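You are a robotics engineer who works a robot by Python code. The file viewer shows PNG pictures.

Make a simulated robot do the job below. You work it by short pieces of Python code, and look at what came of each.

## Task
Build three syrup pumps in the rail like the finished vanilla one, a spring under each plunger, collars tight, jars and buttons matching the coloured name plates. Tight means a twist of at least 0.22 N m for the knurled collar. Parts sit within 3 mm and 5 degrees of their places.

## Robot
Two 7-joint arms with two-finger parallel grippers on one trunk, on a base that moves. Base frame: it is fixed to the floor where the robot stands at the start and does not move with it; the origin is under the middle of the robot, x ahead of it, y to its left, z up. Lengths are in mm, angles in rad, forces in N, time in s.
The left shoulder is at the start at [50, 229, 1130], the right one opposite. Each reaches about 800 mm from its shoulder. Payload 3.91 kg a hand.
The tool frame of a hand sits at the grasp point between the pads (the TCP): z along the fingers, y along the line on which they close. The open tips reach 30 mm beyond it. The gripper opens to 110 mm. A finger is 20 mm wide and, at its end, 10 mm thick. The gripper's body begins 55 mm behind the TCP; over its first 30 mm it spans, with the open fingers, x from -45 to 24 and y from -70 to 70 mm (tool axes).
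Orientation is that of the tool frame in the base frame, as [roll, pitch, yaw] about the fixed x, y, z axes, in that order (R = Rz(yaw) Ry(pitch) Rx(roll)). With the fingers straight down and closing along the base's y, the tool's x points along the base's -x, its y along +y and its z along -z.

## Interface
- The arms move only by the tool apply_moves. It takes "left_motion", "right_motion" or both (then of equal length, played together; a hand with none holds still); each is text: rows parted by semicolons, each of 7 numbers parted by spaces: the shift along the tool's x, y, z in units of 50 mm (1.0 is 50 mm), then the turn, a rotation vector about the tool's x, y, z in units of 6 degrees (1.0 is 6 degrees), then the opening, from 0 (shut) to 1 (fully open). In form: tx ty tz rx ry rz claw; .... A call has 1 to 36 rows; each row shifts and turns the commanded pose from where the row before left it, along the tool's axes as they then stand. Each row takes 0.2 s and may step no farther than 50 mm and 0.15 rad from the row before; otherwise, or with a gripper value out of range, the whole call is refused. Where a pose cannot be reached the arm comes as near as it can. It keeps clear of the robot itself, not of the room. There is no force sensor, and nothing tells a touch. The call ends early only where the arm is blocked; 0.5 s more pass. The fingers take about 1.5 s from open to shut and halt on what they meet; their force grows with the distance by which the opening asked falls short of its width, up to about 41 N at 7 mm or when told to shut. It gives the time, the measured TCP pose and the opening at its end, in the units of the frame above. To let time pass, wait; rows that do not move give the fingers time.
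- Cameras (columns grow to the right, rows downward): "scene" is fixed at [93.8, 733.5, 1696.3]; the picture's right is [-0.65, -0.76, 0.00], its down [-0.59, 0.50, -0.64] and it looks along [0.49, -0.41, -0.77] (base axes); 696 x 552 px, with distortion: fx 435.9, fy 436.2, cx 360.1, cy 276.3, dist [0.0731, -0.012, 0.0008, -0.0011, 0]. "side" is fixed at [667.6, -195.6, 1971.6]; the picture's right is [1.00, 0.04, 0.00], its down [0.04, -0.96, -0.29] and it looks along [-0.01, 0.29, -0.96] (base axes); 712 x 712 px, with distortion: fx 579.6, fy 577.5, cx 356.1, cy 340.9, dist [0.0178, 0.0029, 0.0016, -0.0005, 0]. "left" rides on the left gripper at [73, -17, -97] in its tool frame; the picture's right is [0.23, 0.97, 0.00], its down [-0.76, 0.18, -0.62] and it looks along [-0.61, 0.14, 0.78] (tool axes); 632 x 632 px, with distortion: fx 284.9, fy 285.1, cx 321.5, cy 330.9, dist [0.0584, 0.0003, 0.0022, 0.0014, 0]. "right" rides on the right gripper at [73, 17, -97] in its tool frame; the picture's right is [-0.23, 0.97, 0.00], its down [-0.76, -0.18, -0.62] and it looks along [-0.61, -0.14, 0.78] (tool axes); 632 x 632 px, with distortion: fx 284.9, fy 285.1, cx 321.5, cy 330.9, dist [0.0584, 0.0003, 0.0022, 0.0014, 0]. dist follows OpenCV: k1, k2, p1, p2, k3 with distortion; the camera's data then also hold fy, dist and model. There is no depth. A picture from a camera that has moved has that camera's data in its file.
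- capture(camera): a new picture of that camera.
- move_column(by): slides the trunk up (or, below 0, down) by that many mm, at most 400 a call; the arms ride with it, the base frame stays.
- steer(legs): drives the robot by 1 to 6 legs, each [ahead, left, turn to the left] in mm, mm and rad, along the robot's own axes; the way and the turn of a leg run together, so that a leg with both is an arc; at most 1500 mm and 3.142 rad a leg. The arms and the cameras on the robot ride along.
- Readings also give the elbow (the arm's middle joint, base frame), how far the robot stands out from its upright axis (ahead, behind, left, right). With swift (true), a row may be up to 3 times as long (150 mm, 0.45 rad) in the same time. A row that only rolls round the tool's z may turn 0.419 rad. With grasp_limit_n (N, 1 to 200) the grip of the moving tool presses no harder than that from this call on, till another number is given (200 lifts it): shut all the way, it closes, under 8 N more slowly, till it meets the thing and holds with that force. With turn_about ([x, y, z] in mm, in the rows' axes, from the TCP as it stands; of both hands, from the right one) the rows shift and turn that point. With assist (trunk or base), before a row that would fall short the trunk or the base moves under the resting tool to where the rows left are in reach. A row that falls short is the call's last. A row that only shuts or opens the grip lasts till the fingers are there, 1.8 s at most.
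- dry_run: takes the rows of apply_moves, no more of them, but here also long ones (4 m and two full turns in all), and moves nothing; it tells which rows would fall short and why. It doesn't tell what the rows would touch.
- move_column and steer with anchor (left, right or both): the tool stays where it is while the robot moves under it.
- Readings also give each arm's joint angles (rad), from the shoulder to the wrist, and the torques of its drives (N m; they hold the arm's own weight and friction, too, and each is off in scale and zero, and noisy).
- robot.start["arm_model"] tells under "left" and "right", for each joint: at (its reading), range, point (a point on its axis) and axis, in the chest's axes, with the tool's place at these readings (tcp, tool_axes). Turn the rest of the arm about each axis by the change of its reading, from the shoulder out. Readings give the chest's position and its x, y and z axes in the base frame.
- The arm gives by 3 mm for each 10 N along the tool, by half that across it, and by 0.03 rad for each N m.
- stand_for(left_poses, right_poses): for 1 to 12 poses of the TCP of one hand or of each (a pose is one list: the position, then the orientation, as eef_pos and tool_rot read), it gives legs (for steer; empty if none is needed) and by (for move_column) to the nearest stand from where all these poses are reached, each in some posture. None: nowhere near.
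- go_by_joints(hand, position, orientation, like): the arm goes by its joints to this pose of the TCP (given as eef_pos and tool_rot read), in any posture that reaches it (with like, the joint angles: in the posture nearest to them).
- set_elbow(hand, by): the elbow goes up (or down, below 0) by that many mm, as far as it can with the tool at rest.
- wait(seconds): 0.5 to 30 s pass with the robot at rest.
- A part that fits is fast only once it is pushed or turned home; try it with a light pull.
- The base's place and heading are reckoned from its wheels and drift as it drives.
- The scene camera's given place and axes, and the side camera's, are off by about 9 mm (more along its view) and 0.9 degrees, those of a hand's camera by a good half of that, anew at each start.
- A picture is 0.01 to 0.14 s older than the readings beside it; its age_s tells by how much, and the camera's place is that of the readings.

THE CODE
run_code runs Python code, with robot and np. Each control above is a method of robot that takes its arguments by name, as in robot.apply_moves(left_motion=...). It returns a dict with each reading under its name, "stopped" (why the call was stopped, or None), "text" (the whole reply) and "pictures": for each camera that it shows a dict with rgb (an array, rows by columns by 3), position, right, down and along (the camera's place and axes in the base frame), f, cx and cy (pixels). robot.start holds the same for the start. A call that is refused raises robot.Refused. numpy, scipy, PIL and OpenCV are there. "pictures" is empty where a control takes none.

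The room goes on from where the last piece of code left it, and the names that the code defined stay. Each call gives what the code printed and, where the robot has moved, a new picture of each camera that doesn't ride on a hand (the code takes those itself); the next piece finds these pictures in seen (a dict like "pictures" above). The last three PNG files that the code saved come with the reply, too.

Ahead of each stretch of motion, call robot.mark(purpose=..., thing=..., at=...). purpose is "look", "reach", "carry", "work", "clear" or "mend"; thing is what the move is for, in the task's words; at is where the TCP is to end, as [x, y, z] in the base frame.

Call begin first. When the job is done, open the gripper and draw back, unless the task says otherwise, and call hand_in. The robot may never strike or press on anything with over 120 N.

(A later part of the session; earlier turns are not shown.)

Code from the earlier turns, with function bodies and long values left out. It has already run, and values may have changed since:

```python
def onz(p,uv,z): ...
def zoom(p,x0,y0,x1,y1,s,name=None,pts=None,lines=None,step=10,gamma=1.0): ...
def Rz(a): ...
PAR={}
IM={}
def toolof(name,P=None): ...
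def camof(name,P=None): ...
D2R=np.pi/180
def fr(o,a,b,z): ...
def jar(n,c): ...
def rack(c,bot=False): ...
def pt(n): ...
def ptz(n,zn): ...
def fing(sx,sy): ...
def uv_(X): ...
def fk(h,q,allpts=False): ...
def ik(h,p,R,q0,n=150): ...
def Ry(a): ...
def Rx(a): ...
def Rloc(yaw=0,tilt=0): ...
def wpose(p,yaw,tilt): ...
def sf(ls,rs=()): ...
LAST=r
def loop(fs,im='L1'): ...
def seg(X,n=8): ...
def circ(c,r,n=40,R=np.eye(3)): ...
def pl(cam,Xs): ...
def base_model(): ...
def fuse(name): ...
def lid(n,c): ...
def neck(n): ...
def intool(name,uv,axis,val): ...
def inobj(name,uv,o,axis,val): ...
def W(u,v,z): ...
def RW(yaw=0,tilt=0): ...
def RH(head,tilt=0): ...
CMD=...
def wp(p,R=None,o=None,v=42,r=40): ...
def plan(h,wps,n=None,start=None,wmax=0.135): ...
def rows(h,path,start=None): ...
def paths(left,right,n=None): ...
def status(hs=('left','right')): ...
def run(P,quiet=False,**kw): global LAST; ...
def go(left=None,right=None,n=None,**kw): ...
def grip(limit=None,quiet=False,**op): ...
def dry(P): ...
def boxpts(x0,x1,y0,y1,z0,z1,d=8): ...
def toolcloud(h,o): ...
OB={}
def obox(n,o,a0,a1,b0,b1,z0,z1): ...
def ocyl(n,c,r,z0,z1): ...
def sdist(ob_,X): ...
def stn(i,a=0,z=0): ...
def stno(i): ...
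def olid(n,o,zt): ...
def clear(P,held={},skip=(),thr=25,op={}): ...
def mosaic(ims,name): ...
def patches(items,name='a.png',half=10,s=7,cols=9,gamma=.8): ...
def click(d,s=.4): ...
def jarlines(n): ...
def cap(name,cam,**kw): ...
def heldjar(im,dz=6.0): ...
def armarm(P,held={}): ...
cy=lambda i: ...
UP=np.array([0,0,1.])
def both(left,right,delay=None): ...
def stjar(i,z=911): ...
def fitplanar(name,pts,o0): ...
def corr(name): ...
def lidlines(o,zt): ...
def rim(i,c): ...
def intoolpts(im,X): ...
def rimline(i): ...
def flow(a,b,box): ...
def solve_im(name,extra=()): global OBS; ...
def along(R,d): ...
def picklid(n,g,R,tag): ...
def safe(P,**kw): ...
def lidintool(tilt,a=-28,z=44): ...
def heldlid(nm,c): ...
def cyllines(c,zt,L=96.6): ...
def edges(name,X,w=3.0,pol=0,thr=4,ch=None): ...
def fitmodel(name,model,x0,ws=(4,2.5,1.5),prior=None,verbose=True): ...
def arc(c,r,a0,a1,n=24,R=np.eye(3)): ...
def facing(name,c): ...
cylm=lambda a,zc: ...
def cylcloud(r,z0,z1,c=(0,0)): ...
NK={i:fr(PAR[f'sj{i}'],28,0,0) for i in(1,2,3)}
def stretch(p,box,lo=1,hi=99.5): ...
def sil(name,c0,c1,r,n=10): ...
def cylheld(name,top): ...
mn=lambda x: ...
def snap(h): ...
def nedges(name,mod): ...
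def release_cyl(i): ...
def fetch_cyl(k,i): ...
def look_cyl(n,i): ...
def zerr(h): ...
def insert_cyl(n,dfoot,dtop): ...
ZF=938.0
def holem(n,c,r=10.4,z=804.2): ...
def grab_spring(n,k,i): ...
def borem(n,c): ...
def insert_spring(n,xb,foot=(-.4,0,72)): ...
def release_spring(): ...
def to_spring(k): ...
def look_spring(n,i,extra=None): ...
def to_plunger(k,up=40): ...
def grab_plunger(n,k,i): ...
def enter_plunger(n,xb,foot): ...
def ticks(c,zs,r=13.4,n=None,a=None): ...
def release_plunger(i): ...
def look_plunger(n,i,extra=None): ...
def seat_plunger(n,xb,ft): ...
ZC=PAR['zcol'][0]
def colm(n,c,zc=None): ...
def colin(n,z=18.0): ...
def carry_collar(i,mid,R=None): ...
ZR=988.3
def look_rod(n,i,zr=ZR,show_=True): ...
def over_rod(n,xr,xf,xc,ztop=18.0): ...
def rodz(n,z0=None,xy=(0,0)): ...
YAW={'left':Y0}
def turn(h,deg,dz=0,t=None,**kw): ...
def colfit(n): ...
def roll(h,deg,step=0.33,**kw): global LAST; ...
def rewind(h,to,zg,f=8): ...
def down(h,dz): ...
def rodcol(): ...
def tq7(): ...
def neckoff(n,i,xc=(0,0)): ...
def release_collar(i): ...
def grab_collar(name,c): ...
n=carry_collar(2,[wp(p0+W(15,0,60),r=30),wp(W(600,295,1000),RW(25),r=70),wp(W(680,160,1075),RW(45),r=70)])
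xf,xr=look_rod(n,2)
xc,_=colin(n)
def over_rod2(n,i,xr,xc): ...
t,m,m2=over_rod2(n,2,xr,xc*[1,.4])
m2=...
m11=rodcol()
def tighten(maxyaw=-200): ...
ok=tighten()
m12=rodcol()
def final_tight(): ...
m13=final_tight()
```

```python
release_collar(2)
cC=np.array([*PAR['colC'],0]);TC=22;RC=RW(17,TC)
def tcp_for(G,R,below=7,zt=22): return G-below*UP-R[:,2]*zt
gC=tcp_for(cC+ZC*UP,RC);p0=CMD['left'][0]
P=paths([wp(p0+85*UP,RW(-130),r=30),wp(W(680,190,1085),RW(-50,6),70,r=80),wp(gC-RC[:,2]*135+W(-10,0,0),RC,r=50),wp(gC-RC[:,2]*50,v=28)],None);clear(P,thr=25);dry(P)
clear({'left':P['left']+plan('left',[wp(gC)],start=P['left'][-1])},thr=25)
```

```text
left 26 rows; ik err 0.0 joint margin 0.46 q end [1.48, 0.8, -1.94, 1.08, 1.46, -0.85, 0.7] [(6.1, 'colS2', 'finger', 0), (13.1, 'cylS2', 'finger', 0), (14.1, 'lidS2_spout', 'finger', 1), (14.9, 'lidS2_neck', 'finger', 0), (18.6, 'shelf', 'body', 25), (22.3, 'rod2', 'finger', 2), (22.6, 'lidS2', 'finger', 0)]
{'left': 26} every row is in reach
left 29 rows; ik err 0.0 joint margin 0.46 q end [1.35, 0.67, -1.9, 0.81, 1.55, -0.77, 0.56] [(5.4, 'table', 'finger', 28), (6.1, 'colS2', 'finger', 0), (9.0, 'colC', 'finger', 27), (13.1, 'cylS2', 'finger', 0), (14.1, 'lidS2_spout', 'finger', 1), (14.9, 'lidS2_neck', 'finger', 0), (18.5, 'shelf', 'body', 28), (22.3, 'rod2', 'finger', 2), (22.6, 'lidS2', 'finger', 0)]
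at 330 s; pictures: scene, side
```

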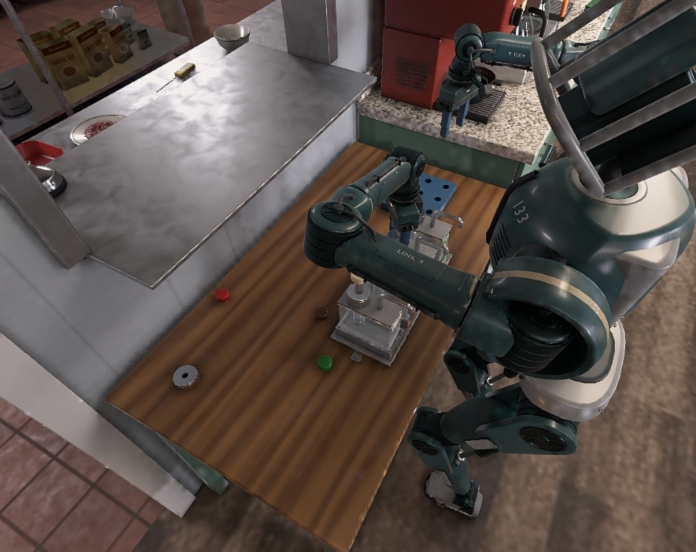

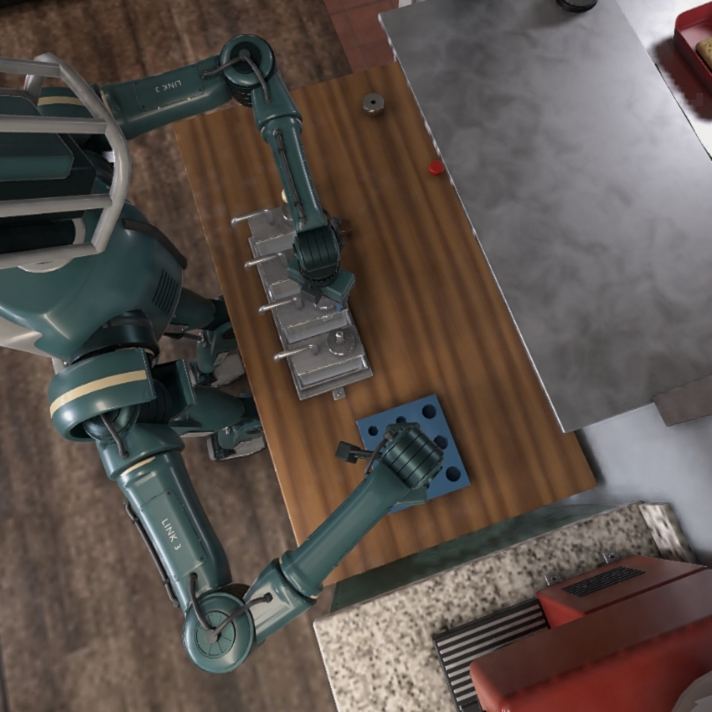

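```python
robot.mark(purpose="reach",thing="knurled collar",at=gC.tolist())
run(P)
nL=snap('left');m=colm(nL,cC);x=fitmodel(nL,m,cC[:2]);ne=nedges(nL,m(x));print('collar',uv_([*x,0]),'model',uv_(cC),ne);assert min(ne)>11 and np.linalg.norm(x-cC[:2])<4
cc=corr(nL);print('corr',uv_(cc));cc[2]=1.6
go(left=[wp(tcp_for(np.r_[x,ZC],RC)+cc,o=66,v=16)],quiet=True);grip(25,left=0);assert 46<LAST['left_opening']<51;OB.pop('colC')
nC=snap('left');tp,tR=toolof(nC)
m=colm(nC,cC);x2=fitmodel(nC,m,x,ws=(4,2));GC=tR.T@(np.r_[x2,ZC]-tp);print('collar top in tool',GC,'nominal',RC.T@(cC+ZC*UP-gC))
UC=tR.T@UP
zoom(IM[nC]['p'],240,200,410,360,4,'a.png',step=20,lines=pl(camof(nC),[q for q,_ in m(x2)]+[arc(np.r_[x2,ZC-22.5],25.2,150,290)]))
```

```text
t 335.9 rows 26 chest [ 252.1   32.9 1181.4]
left uvz [870.9 440.2 859.5] err [-2.1  0.7 -2.8] mrad [ 0.9  5.5 -0.7] open 69.8 q [1.48, 0.8, -1.93, 1.07, 1.46, -0.86, 0.7] tq [15.91, 1.11, 4.89, -2.26, -0.48, 0.53, 0.04]
L_95 edges [20, 25] med res 0.35
collar [899.3 447.6   0. ] model [898.8 447.4   0. ] [20, 25]
corr [ 2.1 -0.7  2.6]
t 338.3 rows 1 chest [ 252.2   33.  1181.4]
left uvz [891.3 445.  815.1] err [-2.2  0.6 -2.4] mrad [2.  4.8 3.7] open 48.2 q [1.34, 0.67, -1.87, 0.8, 1.54, -0.79, 0.55] tq [16.13, 1.78, 4.02, -2.38, -0.4, 0.48, 0.01]
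L_96 edges [20, 25] med res 0.57
collar top in tool [-4.2  0.2 15.1] nominal [-2.6  0.  15.5]
at 338 s; pictures: scene, side, a.png
```

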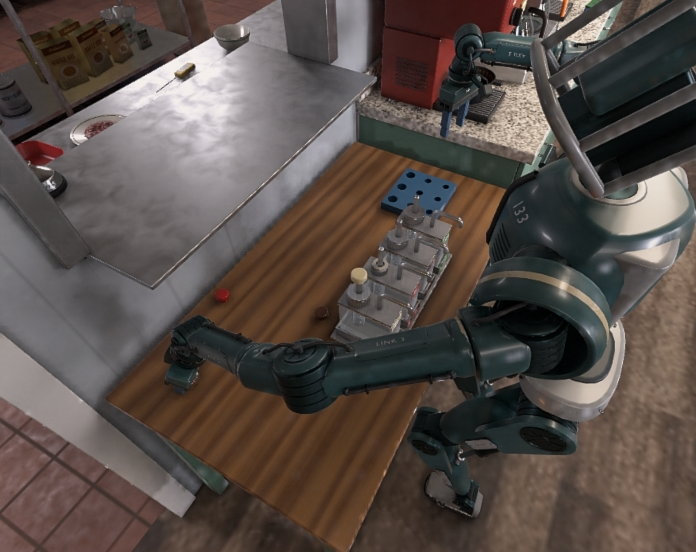

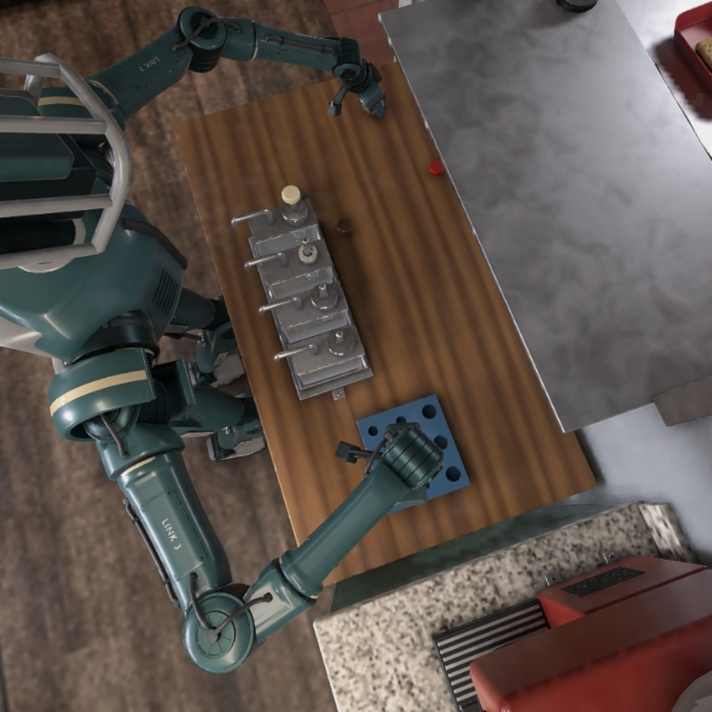

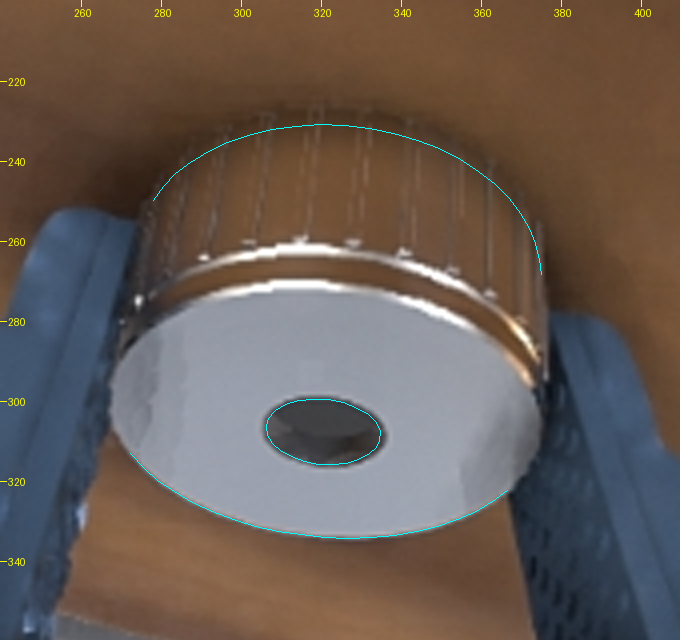

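```python
print('second fit',uv_([*x2,0]),'zcol',PAR['zcol'],'zt',PAR['zt'])
RP_=RW(60,TC);hx=RW(60)[:,0];GC0=np.array([-3.5,0.1,14.6])
COT=(cylcloud(26,-25,0)@RC)+GC0
def tcpG(G,R=RP_): return G-R@GC0
p0=CMD['left'][0];lk=tcpG(NK[1]-hx*40+(ZR+35)*UP)
P=paths([wp(p0-RC[:,2]*60+W(-5,0,0),r=40,v=30),wp(W(760,330,1010),RW(35,TC),r=80),wp(lk+W(40,50,45),RP_,r=40),wp(lk,v=20)],None);clear(P,held={'left':COT},op={'left':50},thr=22)
```

```text
second fit [900.3 448.    0. ] zcol [802.5] zt [779.4]
left 18 rows; ik err 0.0 joint margin 0.26 q end [1.86, 0.26, -1.76, 1.92, 1.63, -1.71, 2.66] [(8.3, 'table', 'held', 0), (11.3, 'rod1', 'held', 17), (14.0, 'table', 'finger', 0), (16.4, 'shelf', 'body', 0), (16.8, 'btn0', 'held', 16), (18.1, 'btn0', 'finger', 17)]
at 338 s; pictures: none, as the robot has not moved
```

```python
P=paths([wp(p0-RC[:,2]*60+W(-5,0,0),r=40,v=30),wp(W(765,320,1010),RW(35,TC),r=80),wp(lk+W(50,35,50),RP_,r=40),wp(lk,v=20)],None);clear(P,held={'left':COT},op={'left':50},thr=22)
robot.mark(purpose="carry",thing="collar for the cherry pump",at=tcpG(NK[1]+947*UP).tolist());safe(P)
n=snap('left');xf,xr=look_rod(n,1,show_=False)
tp,tR=toolof(n);a=facing(n,tp)
cm=lambda x:[(arc(x[:3],24.8,a+95,a+265,30),0),(arc(x[:3]-[0,0,x[3]],25.6,a-50,a+50,20),0),(circ(x[:3],x[4],24),0)]
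xx=fitmodel(n,cm,[*(tp+tR@GC0),24,7.1],ws=(4,2.5,1.5));print('collar top in tool',tR.T@(xx[:3]-tp),'H, hole',xx[3:],'world',uv_(xx[:3]))
zoom(IM[n]['p'],240,130,410,350,4,'a.png',step=20,lines=pl(camof(n),[q for q,_ in cm(xx)]+[circ([*xr,ZR],4.3),circ([*xf,ZF],17.8)]))
```

```text
left 18 rows; ik err 0.0 joint margin 0.26 q end [1.87, 0.26, -1.76, 1.92, 1.63, -1.71, 2.66] [(8.4, 'table', 'held', 0), (11.3, 'rod1', 'held', 17), (14.1, 'table', 'finger', 0), (16.5, 'shelf', 'body', 0), (19.1, 'btn0', 'finger', 17), (20.3, 'btn0', 'held', 16)]
t 342.3 rows 18 chest [ 252.6   33.5 1178.6]
left uvz [ 638.4   88.  1034.2] err [-1.1  0.9 -1.3] mrad [ 1.8  5.  -0. ] open 48.2 q [1.91, 0.25, -1.8, 1.92, 1.66, -1.68, 2.66] tq [12.58, 0.76, 5.64, -2.99, -0.52, -0.09, -0.02]
L_97 edges [10, 12] med res 0.91
L_97 edges [9] med res 0.18
flange [622.1  60.9   0. ] rod top [621.9  61.4   0. ]
L_97 edges [27, 16, 19] med res 0.16
collar top in tool [-3.8  0.1 15. ] H, hole [24.4  7.2] world [ 643.1   96.  1021.8]
at 342 s; pictures: scene, side, a.png
```

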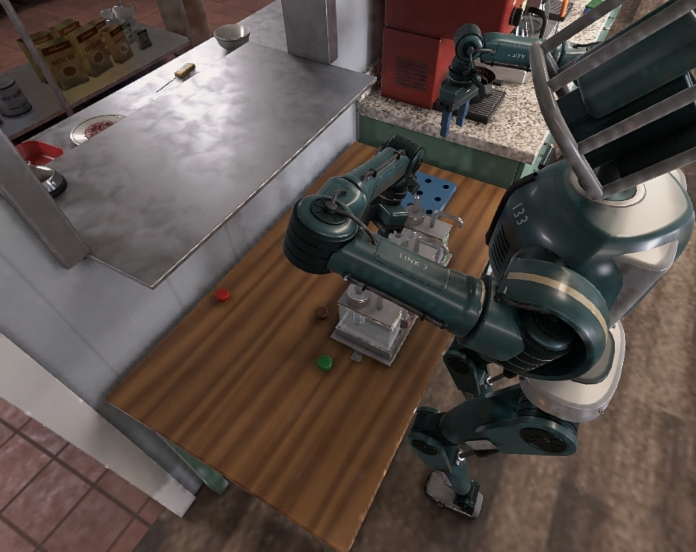

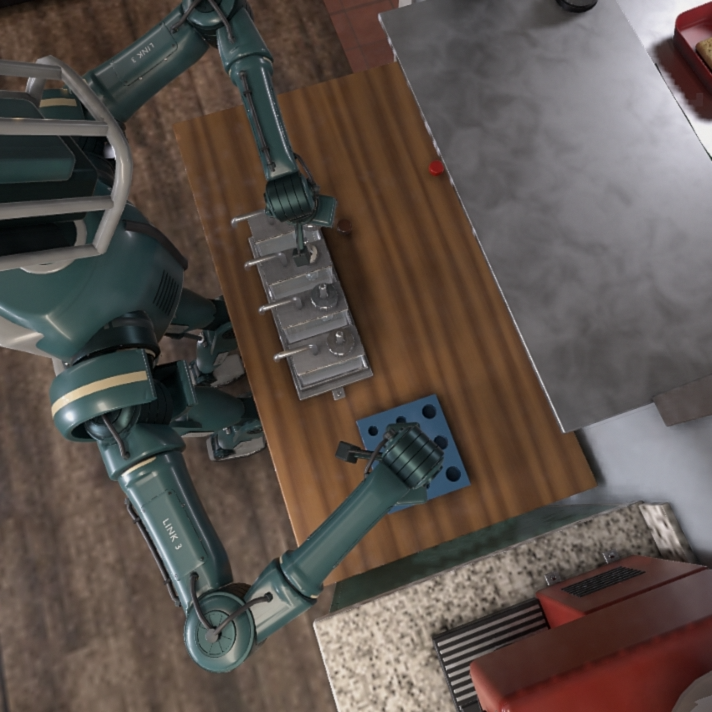

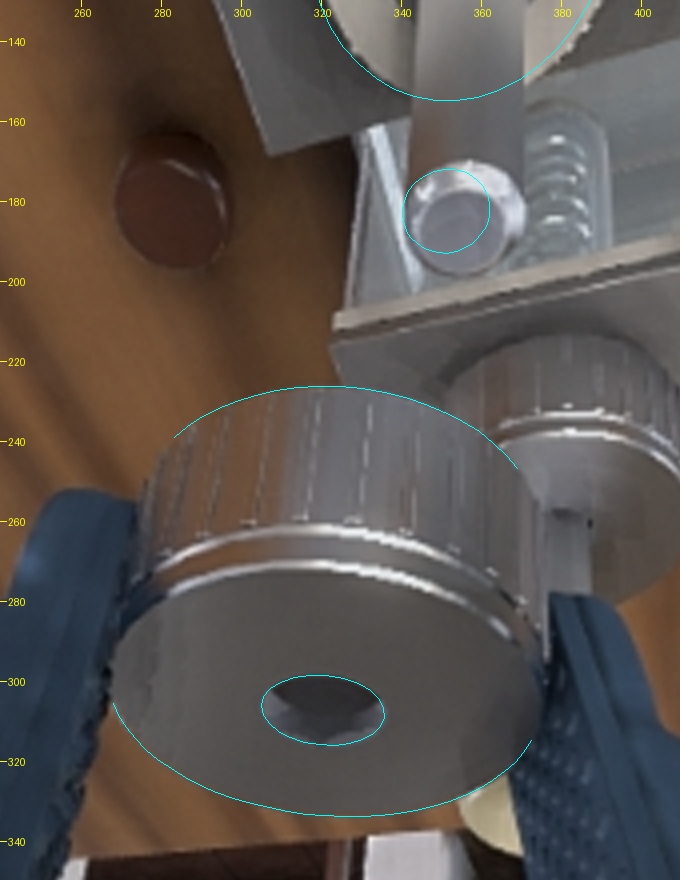

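```python
x0=onz(camof(n),(355,186.5),ZR)[:2];print('click',uv_([*x0,0]))
rm=lambda x:[(circ([x[0],x[1],ZR],4.3,24),0)];xr=fitmodel(n,rm,x0,ws=(1.2,1.))
a=facing(n,NK[1]);fm=lambda x:[(arc([x[0],x[1],ZF],17.8,a+60,a+150,16),0),(arc([x[0],x[1],ZF],17.8,a+210,a+300,16),0),(arc([x[0],x[1],914.7],19.1,a-60,a+60,20),1)]
xf=fitmodel(n,fm,x0,ws=(3,2,1.5));print('rod',uv_([*xr,0]),'flange',uv_([*xf,0]))
zoom(IM[n]['p'],305,55,405,205,5,'a.png',step=20,lines=pl(camof(n),[q for q,_ in rm(xr)+fm(xf)]))
```

```text
click [620.7  63.3   0. ]
L_97 edges [19] med res 0.14
L_97 edges [16, 15, 10] med res 0.22
rod [620.8  63.9   0. ] flange [621.   61.4   0. ]
at 342 s; pictures: a.png
```

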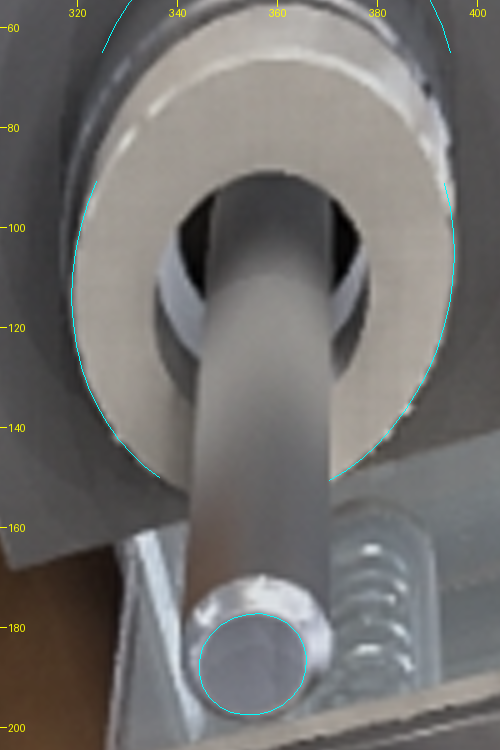

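```python
ZR=991.0;xr=fitmodel(n,rm if False else (lambda x:[(circ([x[0],x[1],ZR],4.3,24),0)]),onz(camof(n),(354.7,187.3),ZR)[:2],ws=(1.2,1.));print(uv_([*xr,0]))
GC=np.array([-3.8,.1,15.0]);G=intoolpts(n,GC);d=np.r_[(xr+xf)/2,G[2]]-G;p0=CMD['left'][0].copy();e0=zerr('left');t=p0+d;zoff=p0[2]-G[2];t[2]=0;print('move',uv_(d),'zoff',zoff)
go(left=[wp(t+p0[2]*UP,v=18,r=5),wp(t+(1000+zoff)*UP,v=10,r=0),wp(t+(984+zoff)*UP,v=4)])
m=snap('left');f=flow(n,m,(295,255,350,285));print('z err',zerr('left')-e0,'collar',f);assert zerr('left')-e0<2.2 and abs(f[1])<1.2
a=facing(m,NK[1]);nm=lambda x:[(arc([x[0],x[1],914.7],19.1,a-75,a+75,24),1),(arc([x[0],x[1],ZF],17.8,a-50,a+50,14),0)]
x_=fitmodel(m,nm,NK[1][:2]+W(-1.5,.5,0)[:2],ws=(4,2.5,1.5));dd=np.r_[x_,0]-intoolpts(m,GC)*[1,1,0];print('neck-collar',uv_(dd))
zoom(IM[m]['p'],255,150,390,340,4.5,'a.png',step=20,lines=pl(camof(m),[q for q,_ in nm(x_)]))
```

```text
L_97 edges [20] med res 0.24
[620.3  62.2   0. ]
move [-22.5 -34.2   0. ] zoff 13.783777419190415
t 344.5 rows 9 chest [ 252.6   33.5 1178.6]
left uvz [617.1  52.5 996.6] err [ 0.  -0.4 -1.2] mrad [ 1.8  5.  -0. ] open 48.2 q [1.84, 0.13, -1.83, 1.89, 1.62, -1.64, 2.77] tq [12.56, 1.32, 5.26, -1.97, -0.46, -0.08, 0.06]
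z err 0.14198378052901717 collar [-0.06, 0.0, 0.99]
L_98 edges [4, 14] med res 0.21
neck-collar [-0.3  0.6  0. ]
at 345 s; pictures: scene, side, a.png
```

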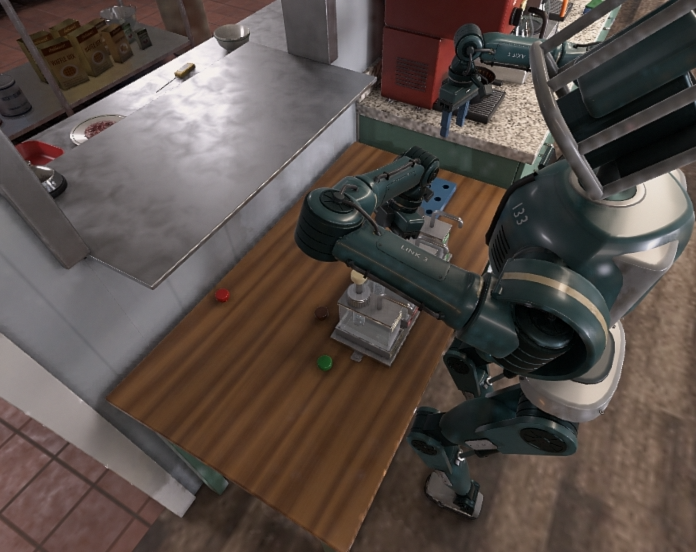

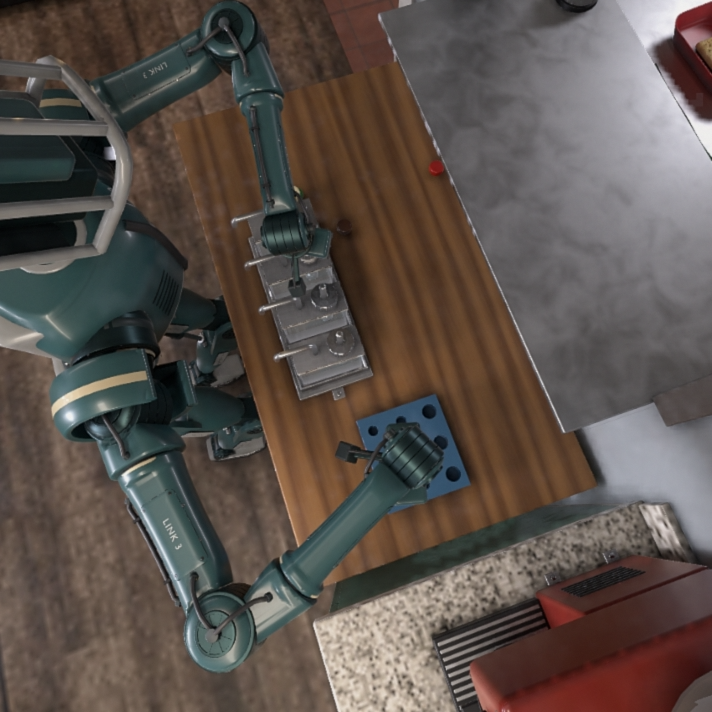

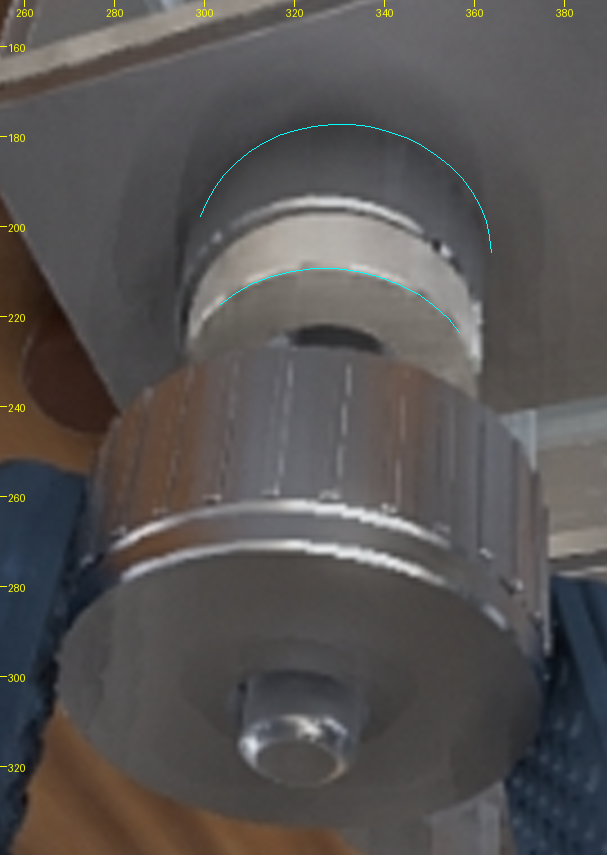

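```python
for i in(1,2,3): ocyl(f'rod{i}',NK[i],7,938,992)
t=t+dd*.6
P=paths([wp(t+970*UP,v=12,r=0),wp(t+962*UP,v=3)],None);clear(P,op={'left':50},skip=('rod1',),thr=15)
run(P);m2=snap('left');print('collar',flow(n,m2,(295,255,350,285)))
if zerr('left')<0.3:
    go(left=[wp(t+958.8*UP,v=2)]);m2=snap('left');print('collar',flow(n,m2,(295,255,350,285)))
zoom(IM[m2]['p'],240,170,410,380,3.4,'a.png',step=20)
```

```text
left 6 rows; ik err 0.0 joint margin 0.2 q end [1.78, 0.11, -1.89, 1.89, 1.55, -1.59, 2.81] [(-4.2, 'lidS1_spout', 'finger', 4), (4.4, 'cylS1', 'finger', 4), (4.7, 'lidS1_neck', 'finger', 5)]
t 345.9 rows 6 chest [ 251.2   33.4 1178.5]
left uvz [615.9  53.3 965.5] err [-1.   0.   3.5] mrad [ 4.6 -2.   2.1] open 48.2 q [1.79, 0.1, -1.89, 1.89, 1.56, -1.59, 2.81] tq [10.06, 0.14, 3.2, -1.9, -0.29, 0.74, 0.04]
collar [0.3, -0.07, 0.88]
at 346 s; pictures: scene, side, a.png
```

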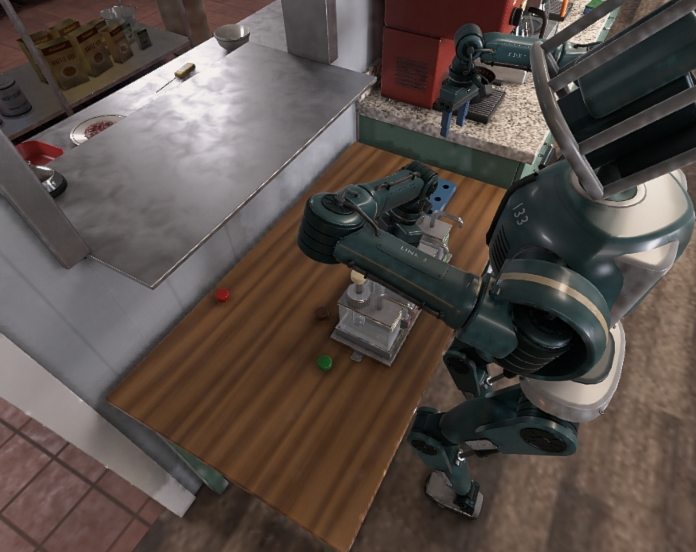

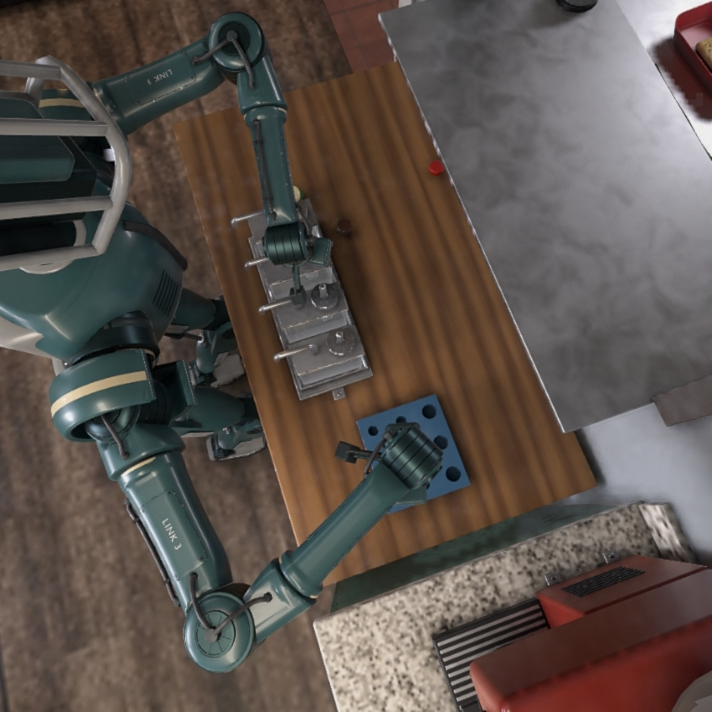

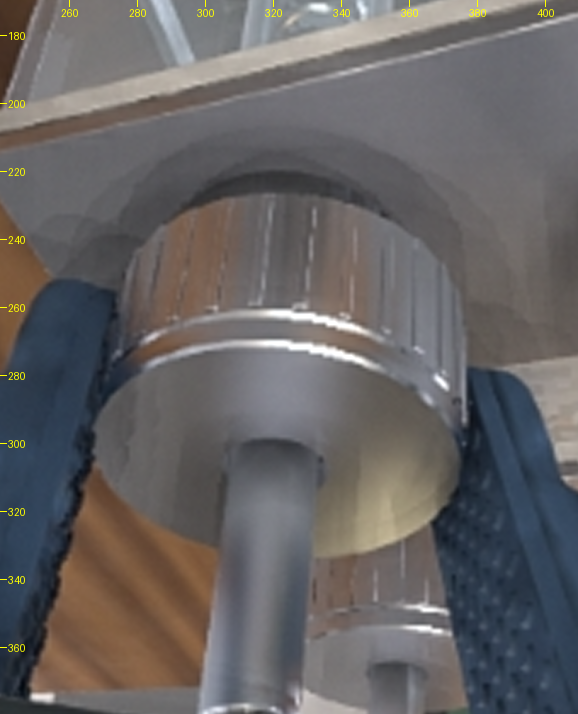

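```python
def spoutline(o,zt=914.7):
    a=np.linspace(0,np.pi/2,10);rb=12
    pts=[(-22,z) for z in np.linspace(0,40,20)]+[(-22-rb+rb*np.cos(q),40+rb*np.sin(q)) for q in a]+[(x,52) for x in np.linspace(-35,-84,25)]
    return np.array([fr(o,x,0,zt+z) for x,z in pts])
def fing_spout(p,R,o,i):
    X=(spoutline(PAR[f'sj{i}'])-p)@R;best=[]
    for lo,hi in(([-10,o/2,2],[10,o/2+10,30]),([-10.5,o/2,-45],[10.5,o/2+14.5,2])):
        Y=X.copy();Y[:,1]=np.abs(Y[:,1]);q=np.maximum(np.array(lo)-Y,Y-np.array(hi));best.append(round(float((np.linalg.norm(np.maximum(q,0),axis=1)+np.minimum(q.max(1),0)).min()-6),1))
    return best
tp,tR=toolof(m2);tp=tp+W(2.3,-1,0)   # the model's lid lies this far from where this picture sees it
print('finger-spout gap',fing_spout(tp,tR,48.2,1),'5 mm lower',fing_spout(tp-5.5*UP,tR,48.2,1),'opened',fing_spout(tp,tR,56,1))
print('collar bottom z',intoolpts(m2,GC)[2]-24)
zoom(IM[m2]['p'],330,170,560,400,3.4,'a.png',step=20,gamma=.7,lines=pl(camof(m2),[spoutline(PAR['sj1'])-W(2.3,-1,0)]))
```

```text
finger-spout gap [5.4, 2.0] 5 mm lower [4.9, 0.3] opened [2.9, 0.4]
collar bottom z 929.061703210871
at 346 s; pictures: a.png
```

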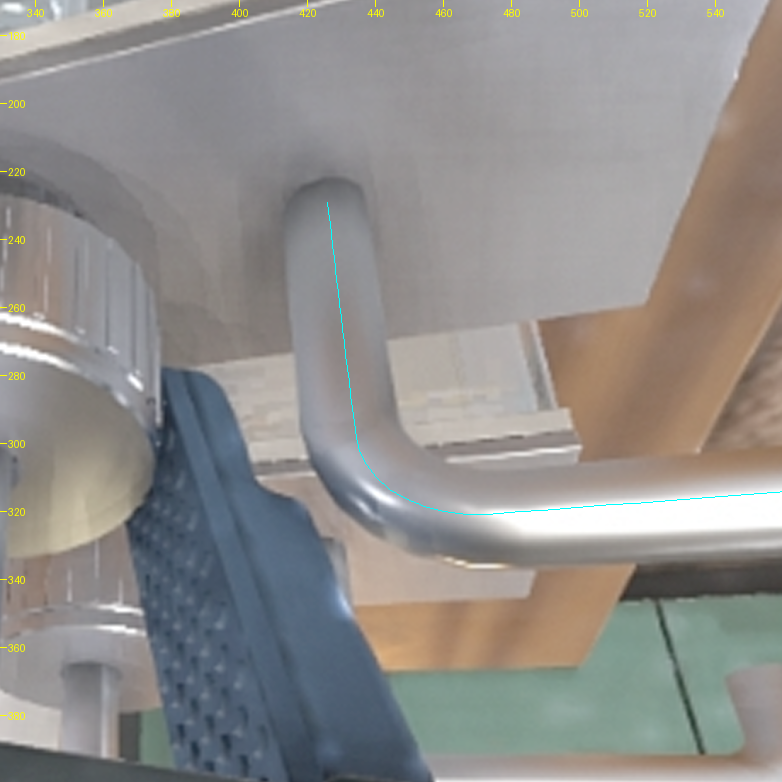

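```python
def turn_axis(h,c,deg,dz,N):
    p,R,o=CMD[h];c=np.r_[c[:2],0]
    return {h:[(c+Rz(-deg*D2R*k/N)@(p-c)+dz*k/N*UP,Rz(-deg*D2R*k/N)@R,o) for k in range(1,N+1)]}
cen=CMD['left'][0]+CMD['left'][1]@GC
P=turn_axis('left',cen,25,1.5,5);clear(P,op={'left':50},skip=('rod1',),thr=15)
Plow={'left':[(P['left'][-1][0]-5*UP,P['left'][-1][1],0)]};clear(Plow,op={'left':56},skip=('rod1',),thr=15)
print(fing_spout(Plow['left'][0][0]+W(1.3,-1,0),Plow['left'][0][1],56,1))
```

```text
left 5 rows; ik err 0.0 joint margin 0.26 q end [1.82, 0.16, -1.91, 2.03, 1.42, -1.49, 2.48] [(-2.2, 'lidS1_spout', 'finger', 0), (4.4, 'cylS1', 'finger', 0), (5.0, 'lidS1_neck', 'finger', 0), (13.6, 'rod2', 'body', 3)]
left 1 rows; ik err 0.0 joint margin 0.48 q end [1.81, 0.16, -1.92, 2.03, 1.41, -1.49, 2.49] [(4.6, 'lidS1_spout', 'finger', 0), (6.8, 'lidS1_neck', 'finger', 0), (7.8, 'cylS1', 'finger', 0), (9.6, 'rod2', 'body', 0), (11.9, 'lidS1', 'finger', 0)]
[16.5, 12.6]
at 346 s; pictures: none, as the robot has not moved
```

```python
robot.mark(purpose="work",thing="seat the cherry collar on its thread",at=(CMD['left'][0]-3*UP).tolist())
run(P)
if LAST['left_eef_pos'][2]<963.8:
    p=CMD['left'][0].copy();p[2]=959;go(left=[wp(p,v=2)])
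m3=snap('left');print('collar',flow(m2,m3,(295,255,350,285)),'bottom z',intoolpts(m3,GC)[2]-24)
zoom(IM[m3]['p'],240,170,410,380,3.4,'a.png',step=20)
```

```text
t 347.4 rows 5 chest [ 252.5   33.2 1182.1]
left uvz [613.5  56.5 962.9] err [-0.5  0.6 -0.6] mrad [1.4 2.2 2.2] open 47.1 q [1.82, 0.16, -1.92, 2.03, 1.41, -1.49, 2.49] tq [12.67, 0.22, 5.7, -1.88, -0.31, -0.18, 0.0]
t 348.1 rows 3 chest [ 252.3   33.4 1182.1]
left uvz [613.6  56.7 960.3] err [-0.4  0.8  1.3] mrad [ 2.8 -3.   4.4] open 47.1 q [1.81, 0.15, -1.93, 2.03, 1.4, -1.49, 2.5] tq [9.53, -0.65, 4.43, -1.24, -0.07, 0.49, 0.07]
collar [-3.29, 1.99, 0.69] bottom z 923.9682593986585
at 348 s; pictures: scene, side, a.png
```

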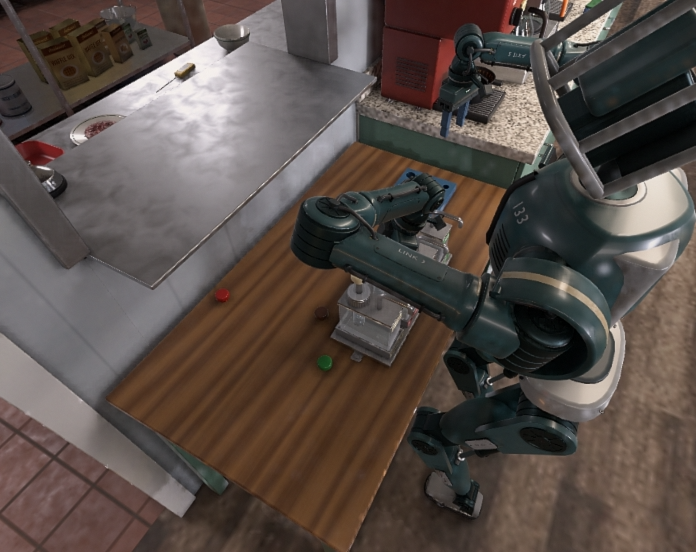

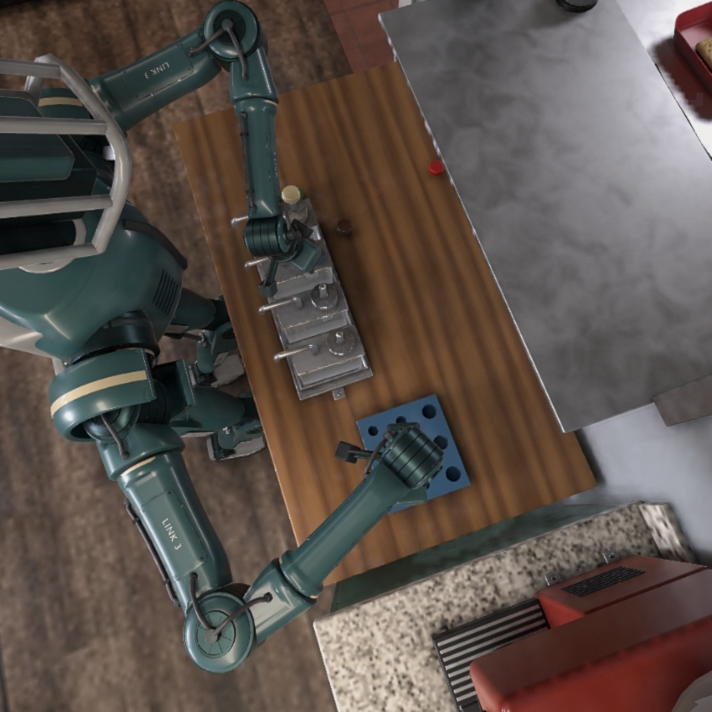

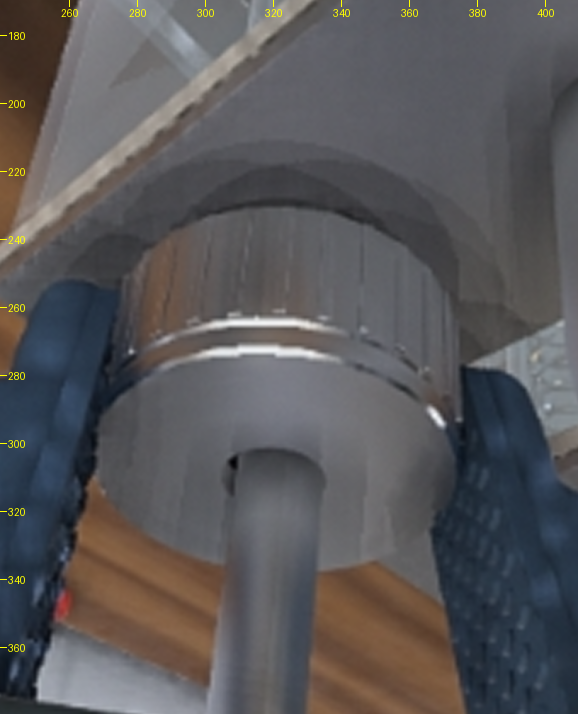

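```python
grip(left=58,quiet=True)
cen=CMD['left'][0]+CMD['left'][1]@GC;cen[2]=0
P=paths([wp(cen+978*UP,RW(40),r=0),wp(cen+978*UP,RW(60))],None);clear(P,op={'left':58},skip=('rod1',),thr=14)
print([fing_spout(p+W(1.3,-1,0),R,58,1) for p,R,o in P['left']])
```

```text
left 8 rows; ik err 0.0 joint margin 0.4 q end [1.75, 0.37, -1.8, 1.95, 1.67, -1.36, 2.6] [(6.0, 'lidS1_spout', 'finger', 0), (8.1, 'lidS1_neck', 'finger', 0), (8.6, 'cylS1', 'finger', 2), (13.4, 'rod2', 'body', 0), (13.5, 'lidS1', 'finger', 0)]
[[17.1, 14.9], [18.6, 18.0], [21.1, 21.4], [21.6, 25.9], [17.4, 22.3], [13.1, 18.4], [10.2, 15.6], [8.9, 14.4]]
at 349 s; pictures: scene, side
```

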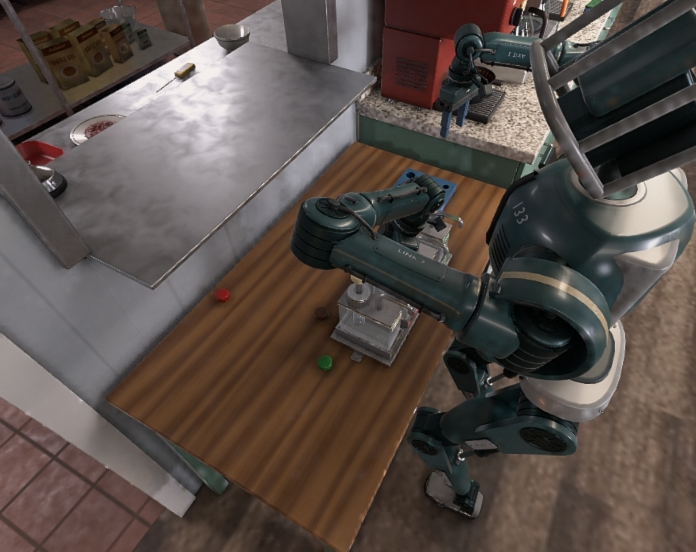

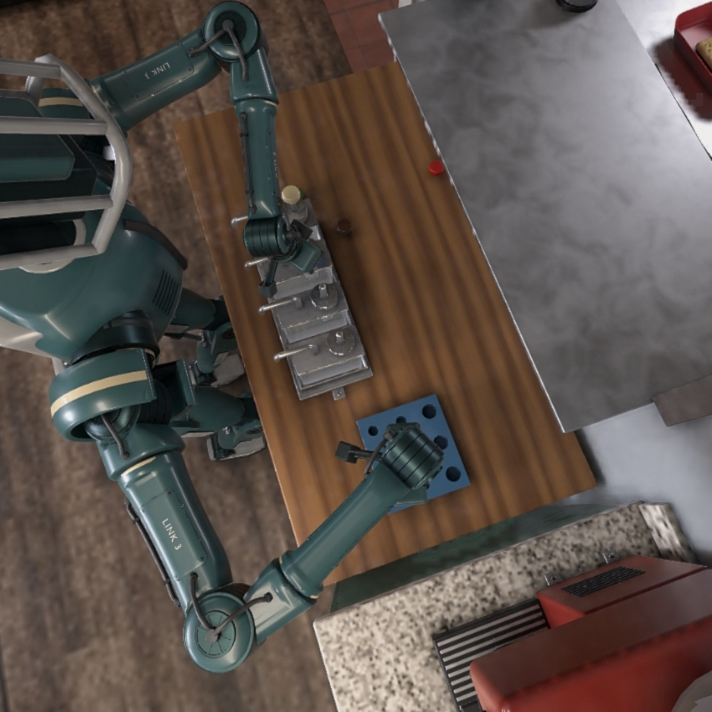

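```python
robot.mark(purpose="work",thing="screw on the cherry collar",at=(cen+959*UP).tolist())
run(P);YAW['left']=60
n=snap('left');a=facing(n,NK[1])
cm=lambda x:[(arc([x[0],x[1],948.2],24.8,a+115,a+160,10),0),(arc([x[0],x[1],948.2],24.8,a+200,a+245,10),0),(arc([x[0],x[1],924],25.6,a-55,a+55,20),0)]
x=fitmodel(n,cm,NK[1][:2]+W(-1.5,.5,0)[:2],ws=(4,2.5,1.5));cc=corr(n);t=np.r_[x,0]+cc*[1,1,0];print('collar',uv_([*x,0]),'shift',uv_(t-cen));assert np.linalg.norm(t-cen)<3
zoom(IM[n]['p'],250,190,400,360,3.4,'a.png',step=20,lines=pl(camof(n),[q for q,_ in cm(x)]))
go(left=[wp(t+965*UP,v=10)],quiet=True);grip(8,left=0);m11=rodcol()
down('left',1.8);roll('left',300);m12=rodcol();status(['left'])
```

```text
t 350.6 rows 8 chest [ 253.    34.  1178.5]
left uvz [620.9  59.6 976.9] err [-0.5 -1.6 -1.1] mrad [-0.1  1.9 -0.1] open 58.1 q [1.75, 0.37, -1.8, 1.95, 1.67, -1.36, 2.6] tq [13.34, -0.22, 6.02, -2.22, -0.23, 0.15, 0.0]
L_101 edges [9, 9, 12] med res 0.42
collar [622.7  60.8   0. ] shift [1.8 0.7 0. ]
t 352.8 rows 1 chest [ 252.9   33.8 1178.5]
left uvz [621.9  61.5 963.5] err [-1.2 -0.4 -1.5] mrad [ 1.7  0.9 -4.1] open 49.3 q [1.72, 0.37, -1.82, 1.94, 1.64, -1.34, 2.6] tq [13.14, 0.23, 6.12, -1.58, -0.27, 0.2, -0.03]
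  collar top z 947.0 protrusion 41.2
roll 300 yaw -240 z 962.9 zerr -0.3 open 49.5 q7 -2.627 tq7 0.01
  collar top z 946.2 protrusion 44.6
left uvz [622.4  62.  962.9] err [-0.8  0.  -0.3] mrad [5.1 1.1 3.7] open 49.5 q [1.65, 0.38, -1.74, 1.94, 1.59, -1.42, -2.63] tq [13.24, -0.62, 6.09, -0.73, -0.1, 0.28, 0.01]
at 357 s; pictures: scene, side, a.png
```

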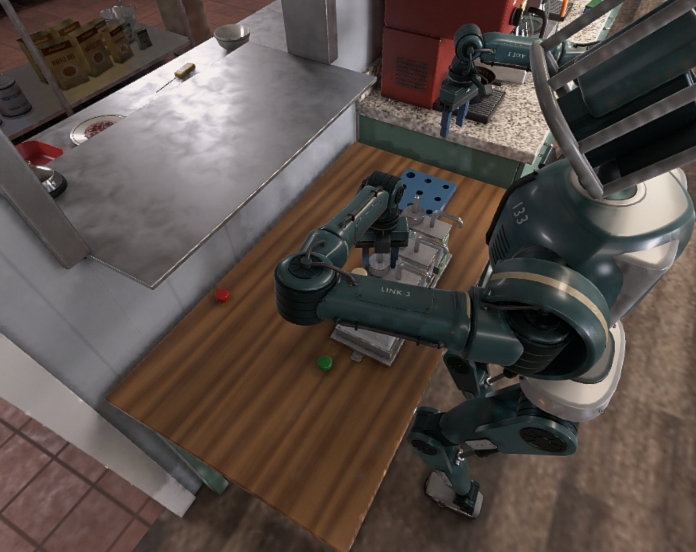

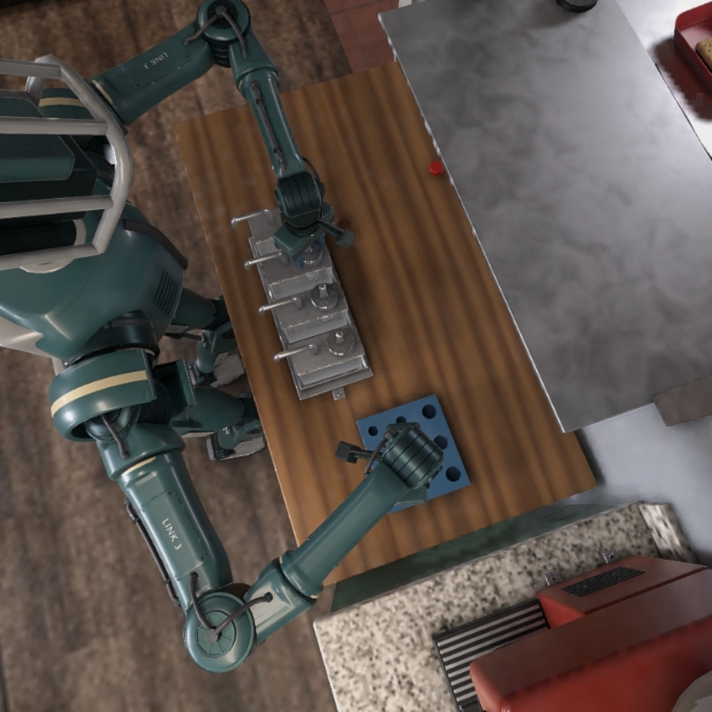

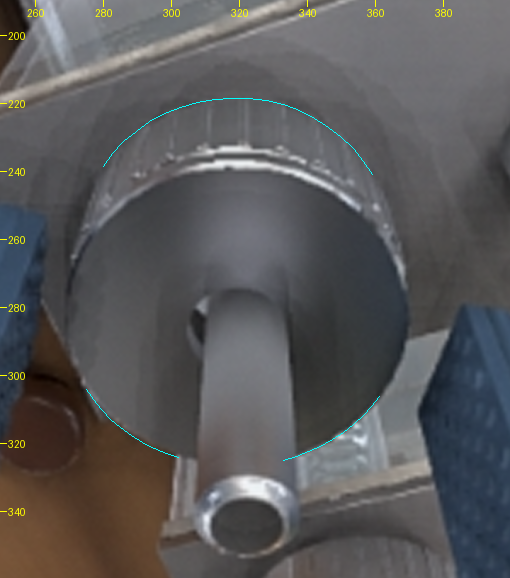

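```python
for zg in(962.8,961.2):
    rewind('left',60,zg);m11=rodcol();roll('left',300);assert abs(tq7())<.2
rewind('left',60,959.6);m11=rodcol()
roll('left',170)
ok=tighten();print(ok)
if ok: m13=final_tight()
else: m13=rodcol()
zoom(IM[m13]['p'],200,150,450,390,2.4,'a.png',step=20)
```

```text
roll -300 yaw 60 z 974.3 zerr -1.7 open 58.3 q7 2.592 tq7 -0.04
  collar top z 945.7 protrusion 43.3
roll 300 yaw -240 z 962.1 zerr -0.7 open 47.3 q7 -2.627 tq7 -0.02
roll -300 yaw 60 z 974.9 zerr -1.1 open 58.3 q7 2.58 tq7 0.04
  collar top z 943.7 protrusion 45.5
roll 300 yaw -240 z 960.1 zerr -1.1 open 49.5 q7 -2.627 tq7 0.02
roll -300 yaw 60 z 974.8 zerr -1.2 open 58.5 q7 2.56 tq7 -0.06
  collar top z 942.1 protrusion 46.8
roll 170 yaw -110 z 957.6 zerr -2.0 open 49.7 q7 -0.372 tq7 0.03
roll 20 yaw -130 z 958.4 zerr -1.2 open 49.8 q7 -0.712 tq7 -0.04
roll 20 yaw -150 z 957.7 zerr -1.9 open 47.6 q7 -1.065 tq7 0.0
roll 20 yaw -170 z 958.9 zerr -0.7 open 49.7 q7 -1.412 tq7 -0.07
roll 20 yaw -190 z 958.2 zerr -1.4 open 47.5 q7 -1.758 tq7 -0.03
roll 20 yaw -210 z 958.3 zerr -1.3 open 49.7 q7 -2.112 tq7 -0.14
False
  collar top z 940.2 protrusion 49.1
at 396 s; pictures: scene, side, a.png
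```

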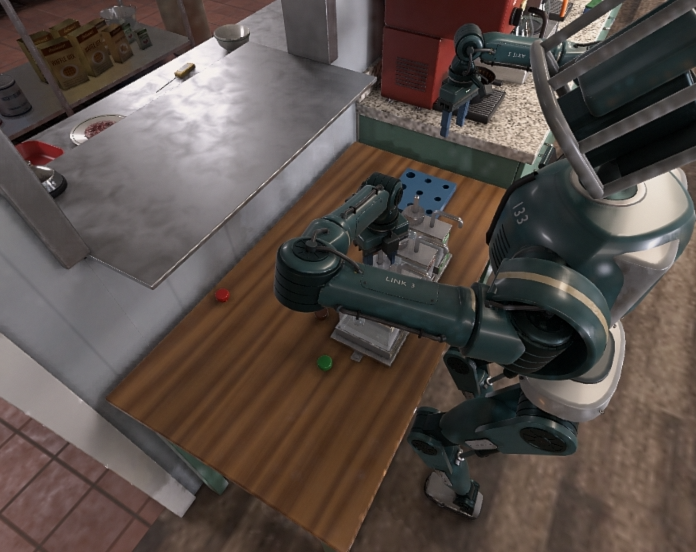

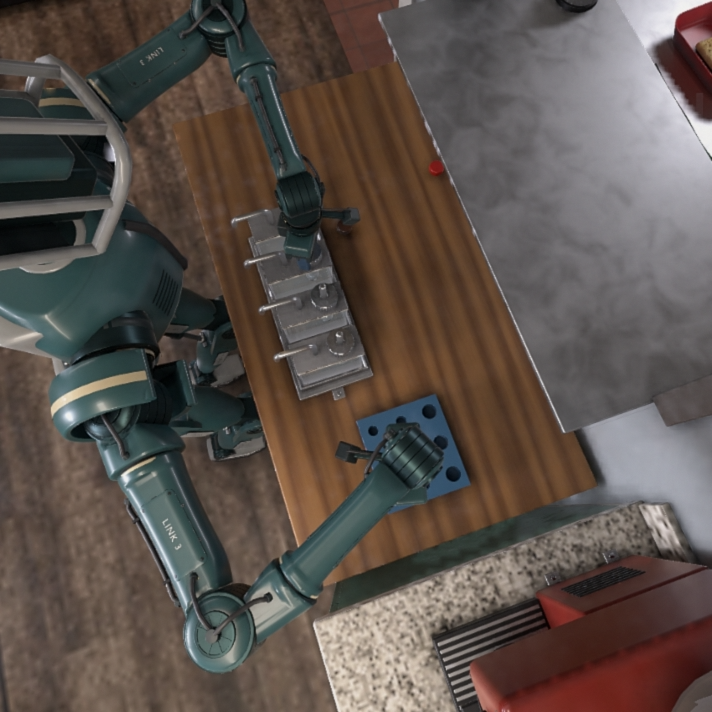

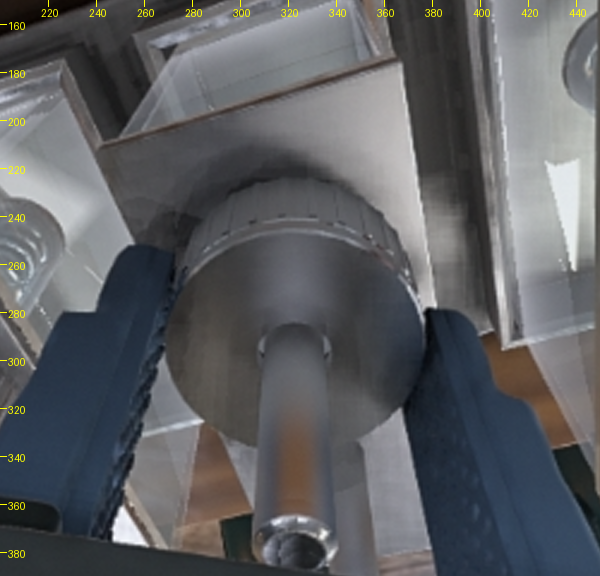

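```python
grip(18,quiet=True,left=0)
for k in range(5):
    roll('left',6,step=.06)
    if abs(tq7())>.36: break
status(['left']);m13=rodcol()
```

```text
roll 6 yaw -216 z 958.3 zerr -1.3 open 49.9 q7 -2.21 tq7 -0.26
roll 6 yaw -222 z 957.9 zerr -1.7 open 48.5 q7 -2.32 tq7 0.06
roll 6 yaw -228 z 957.9 zerr -1.7 open 47.4 q7 -2.421 tq7 0.0
roll 6 yaw -234 z 957.8 zerr -1.8 open 48.2 q7 -2.508 tq7 -0.61
left uvz [622.7  61.7 957.8] err [-0.5 -0.3 -1.8] mrad [ 5.5  6.1 23. ] open 48.2 q [1.74, 0.36, -1.85, 1.94, 1.66, -1.31, -2.51] tq [12.95, -0.21, 6.22, -1.25, -0.61, 0.06, -0.61]
  collar top z 940.0 protrusion 48.6
at 400 s; pictures: scene, side
```

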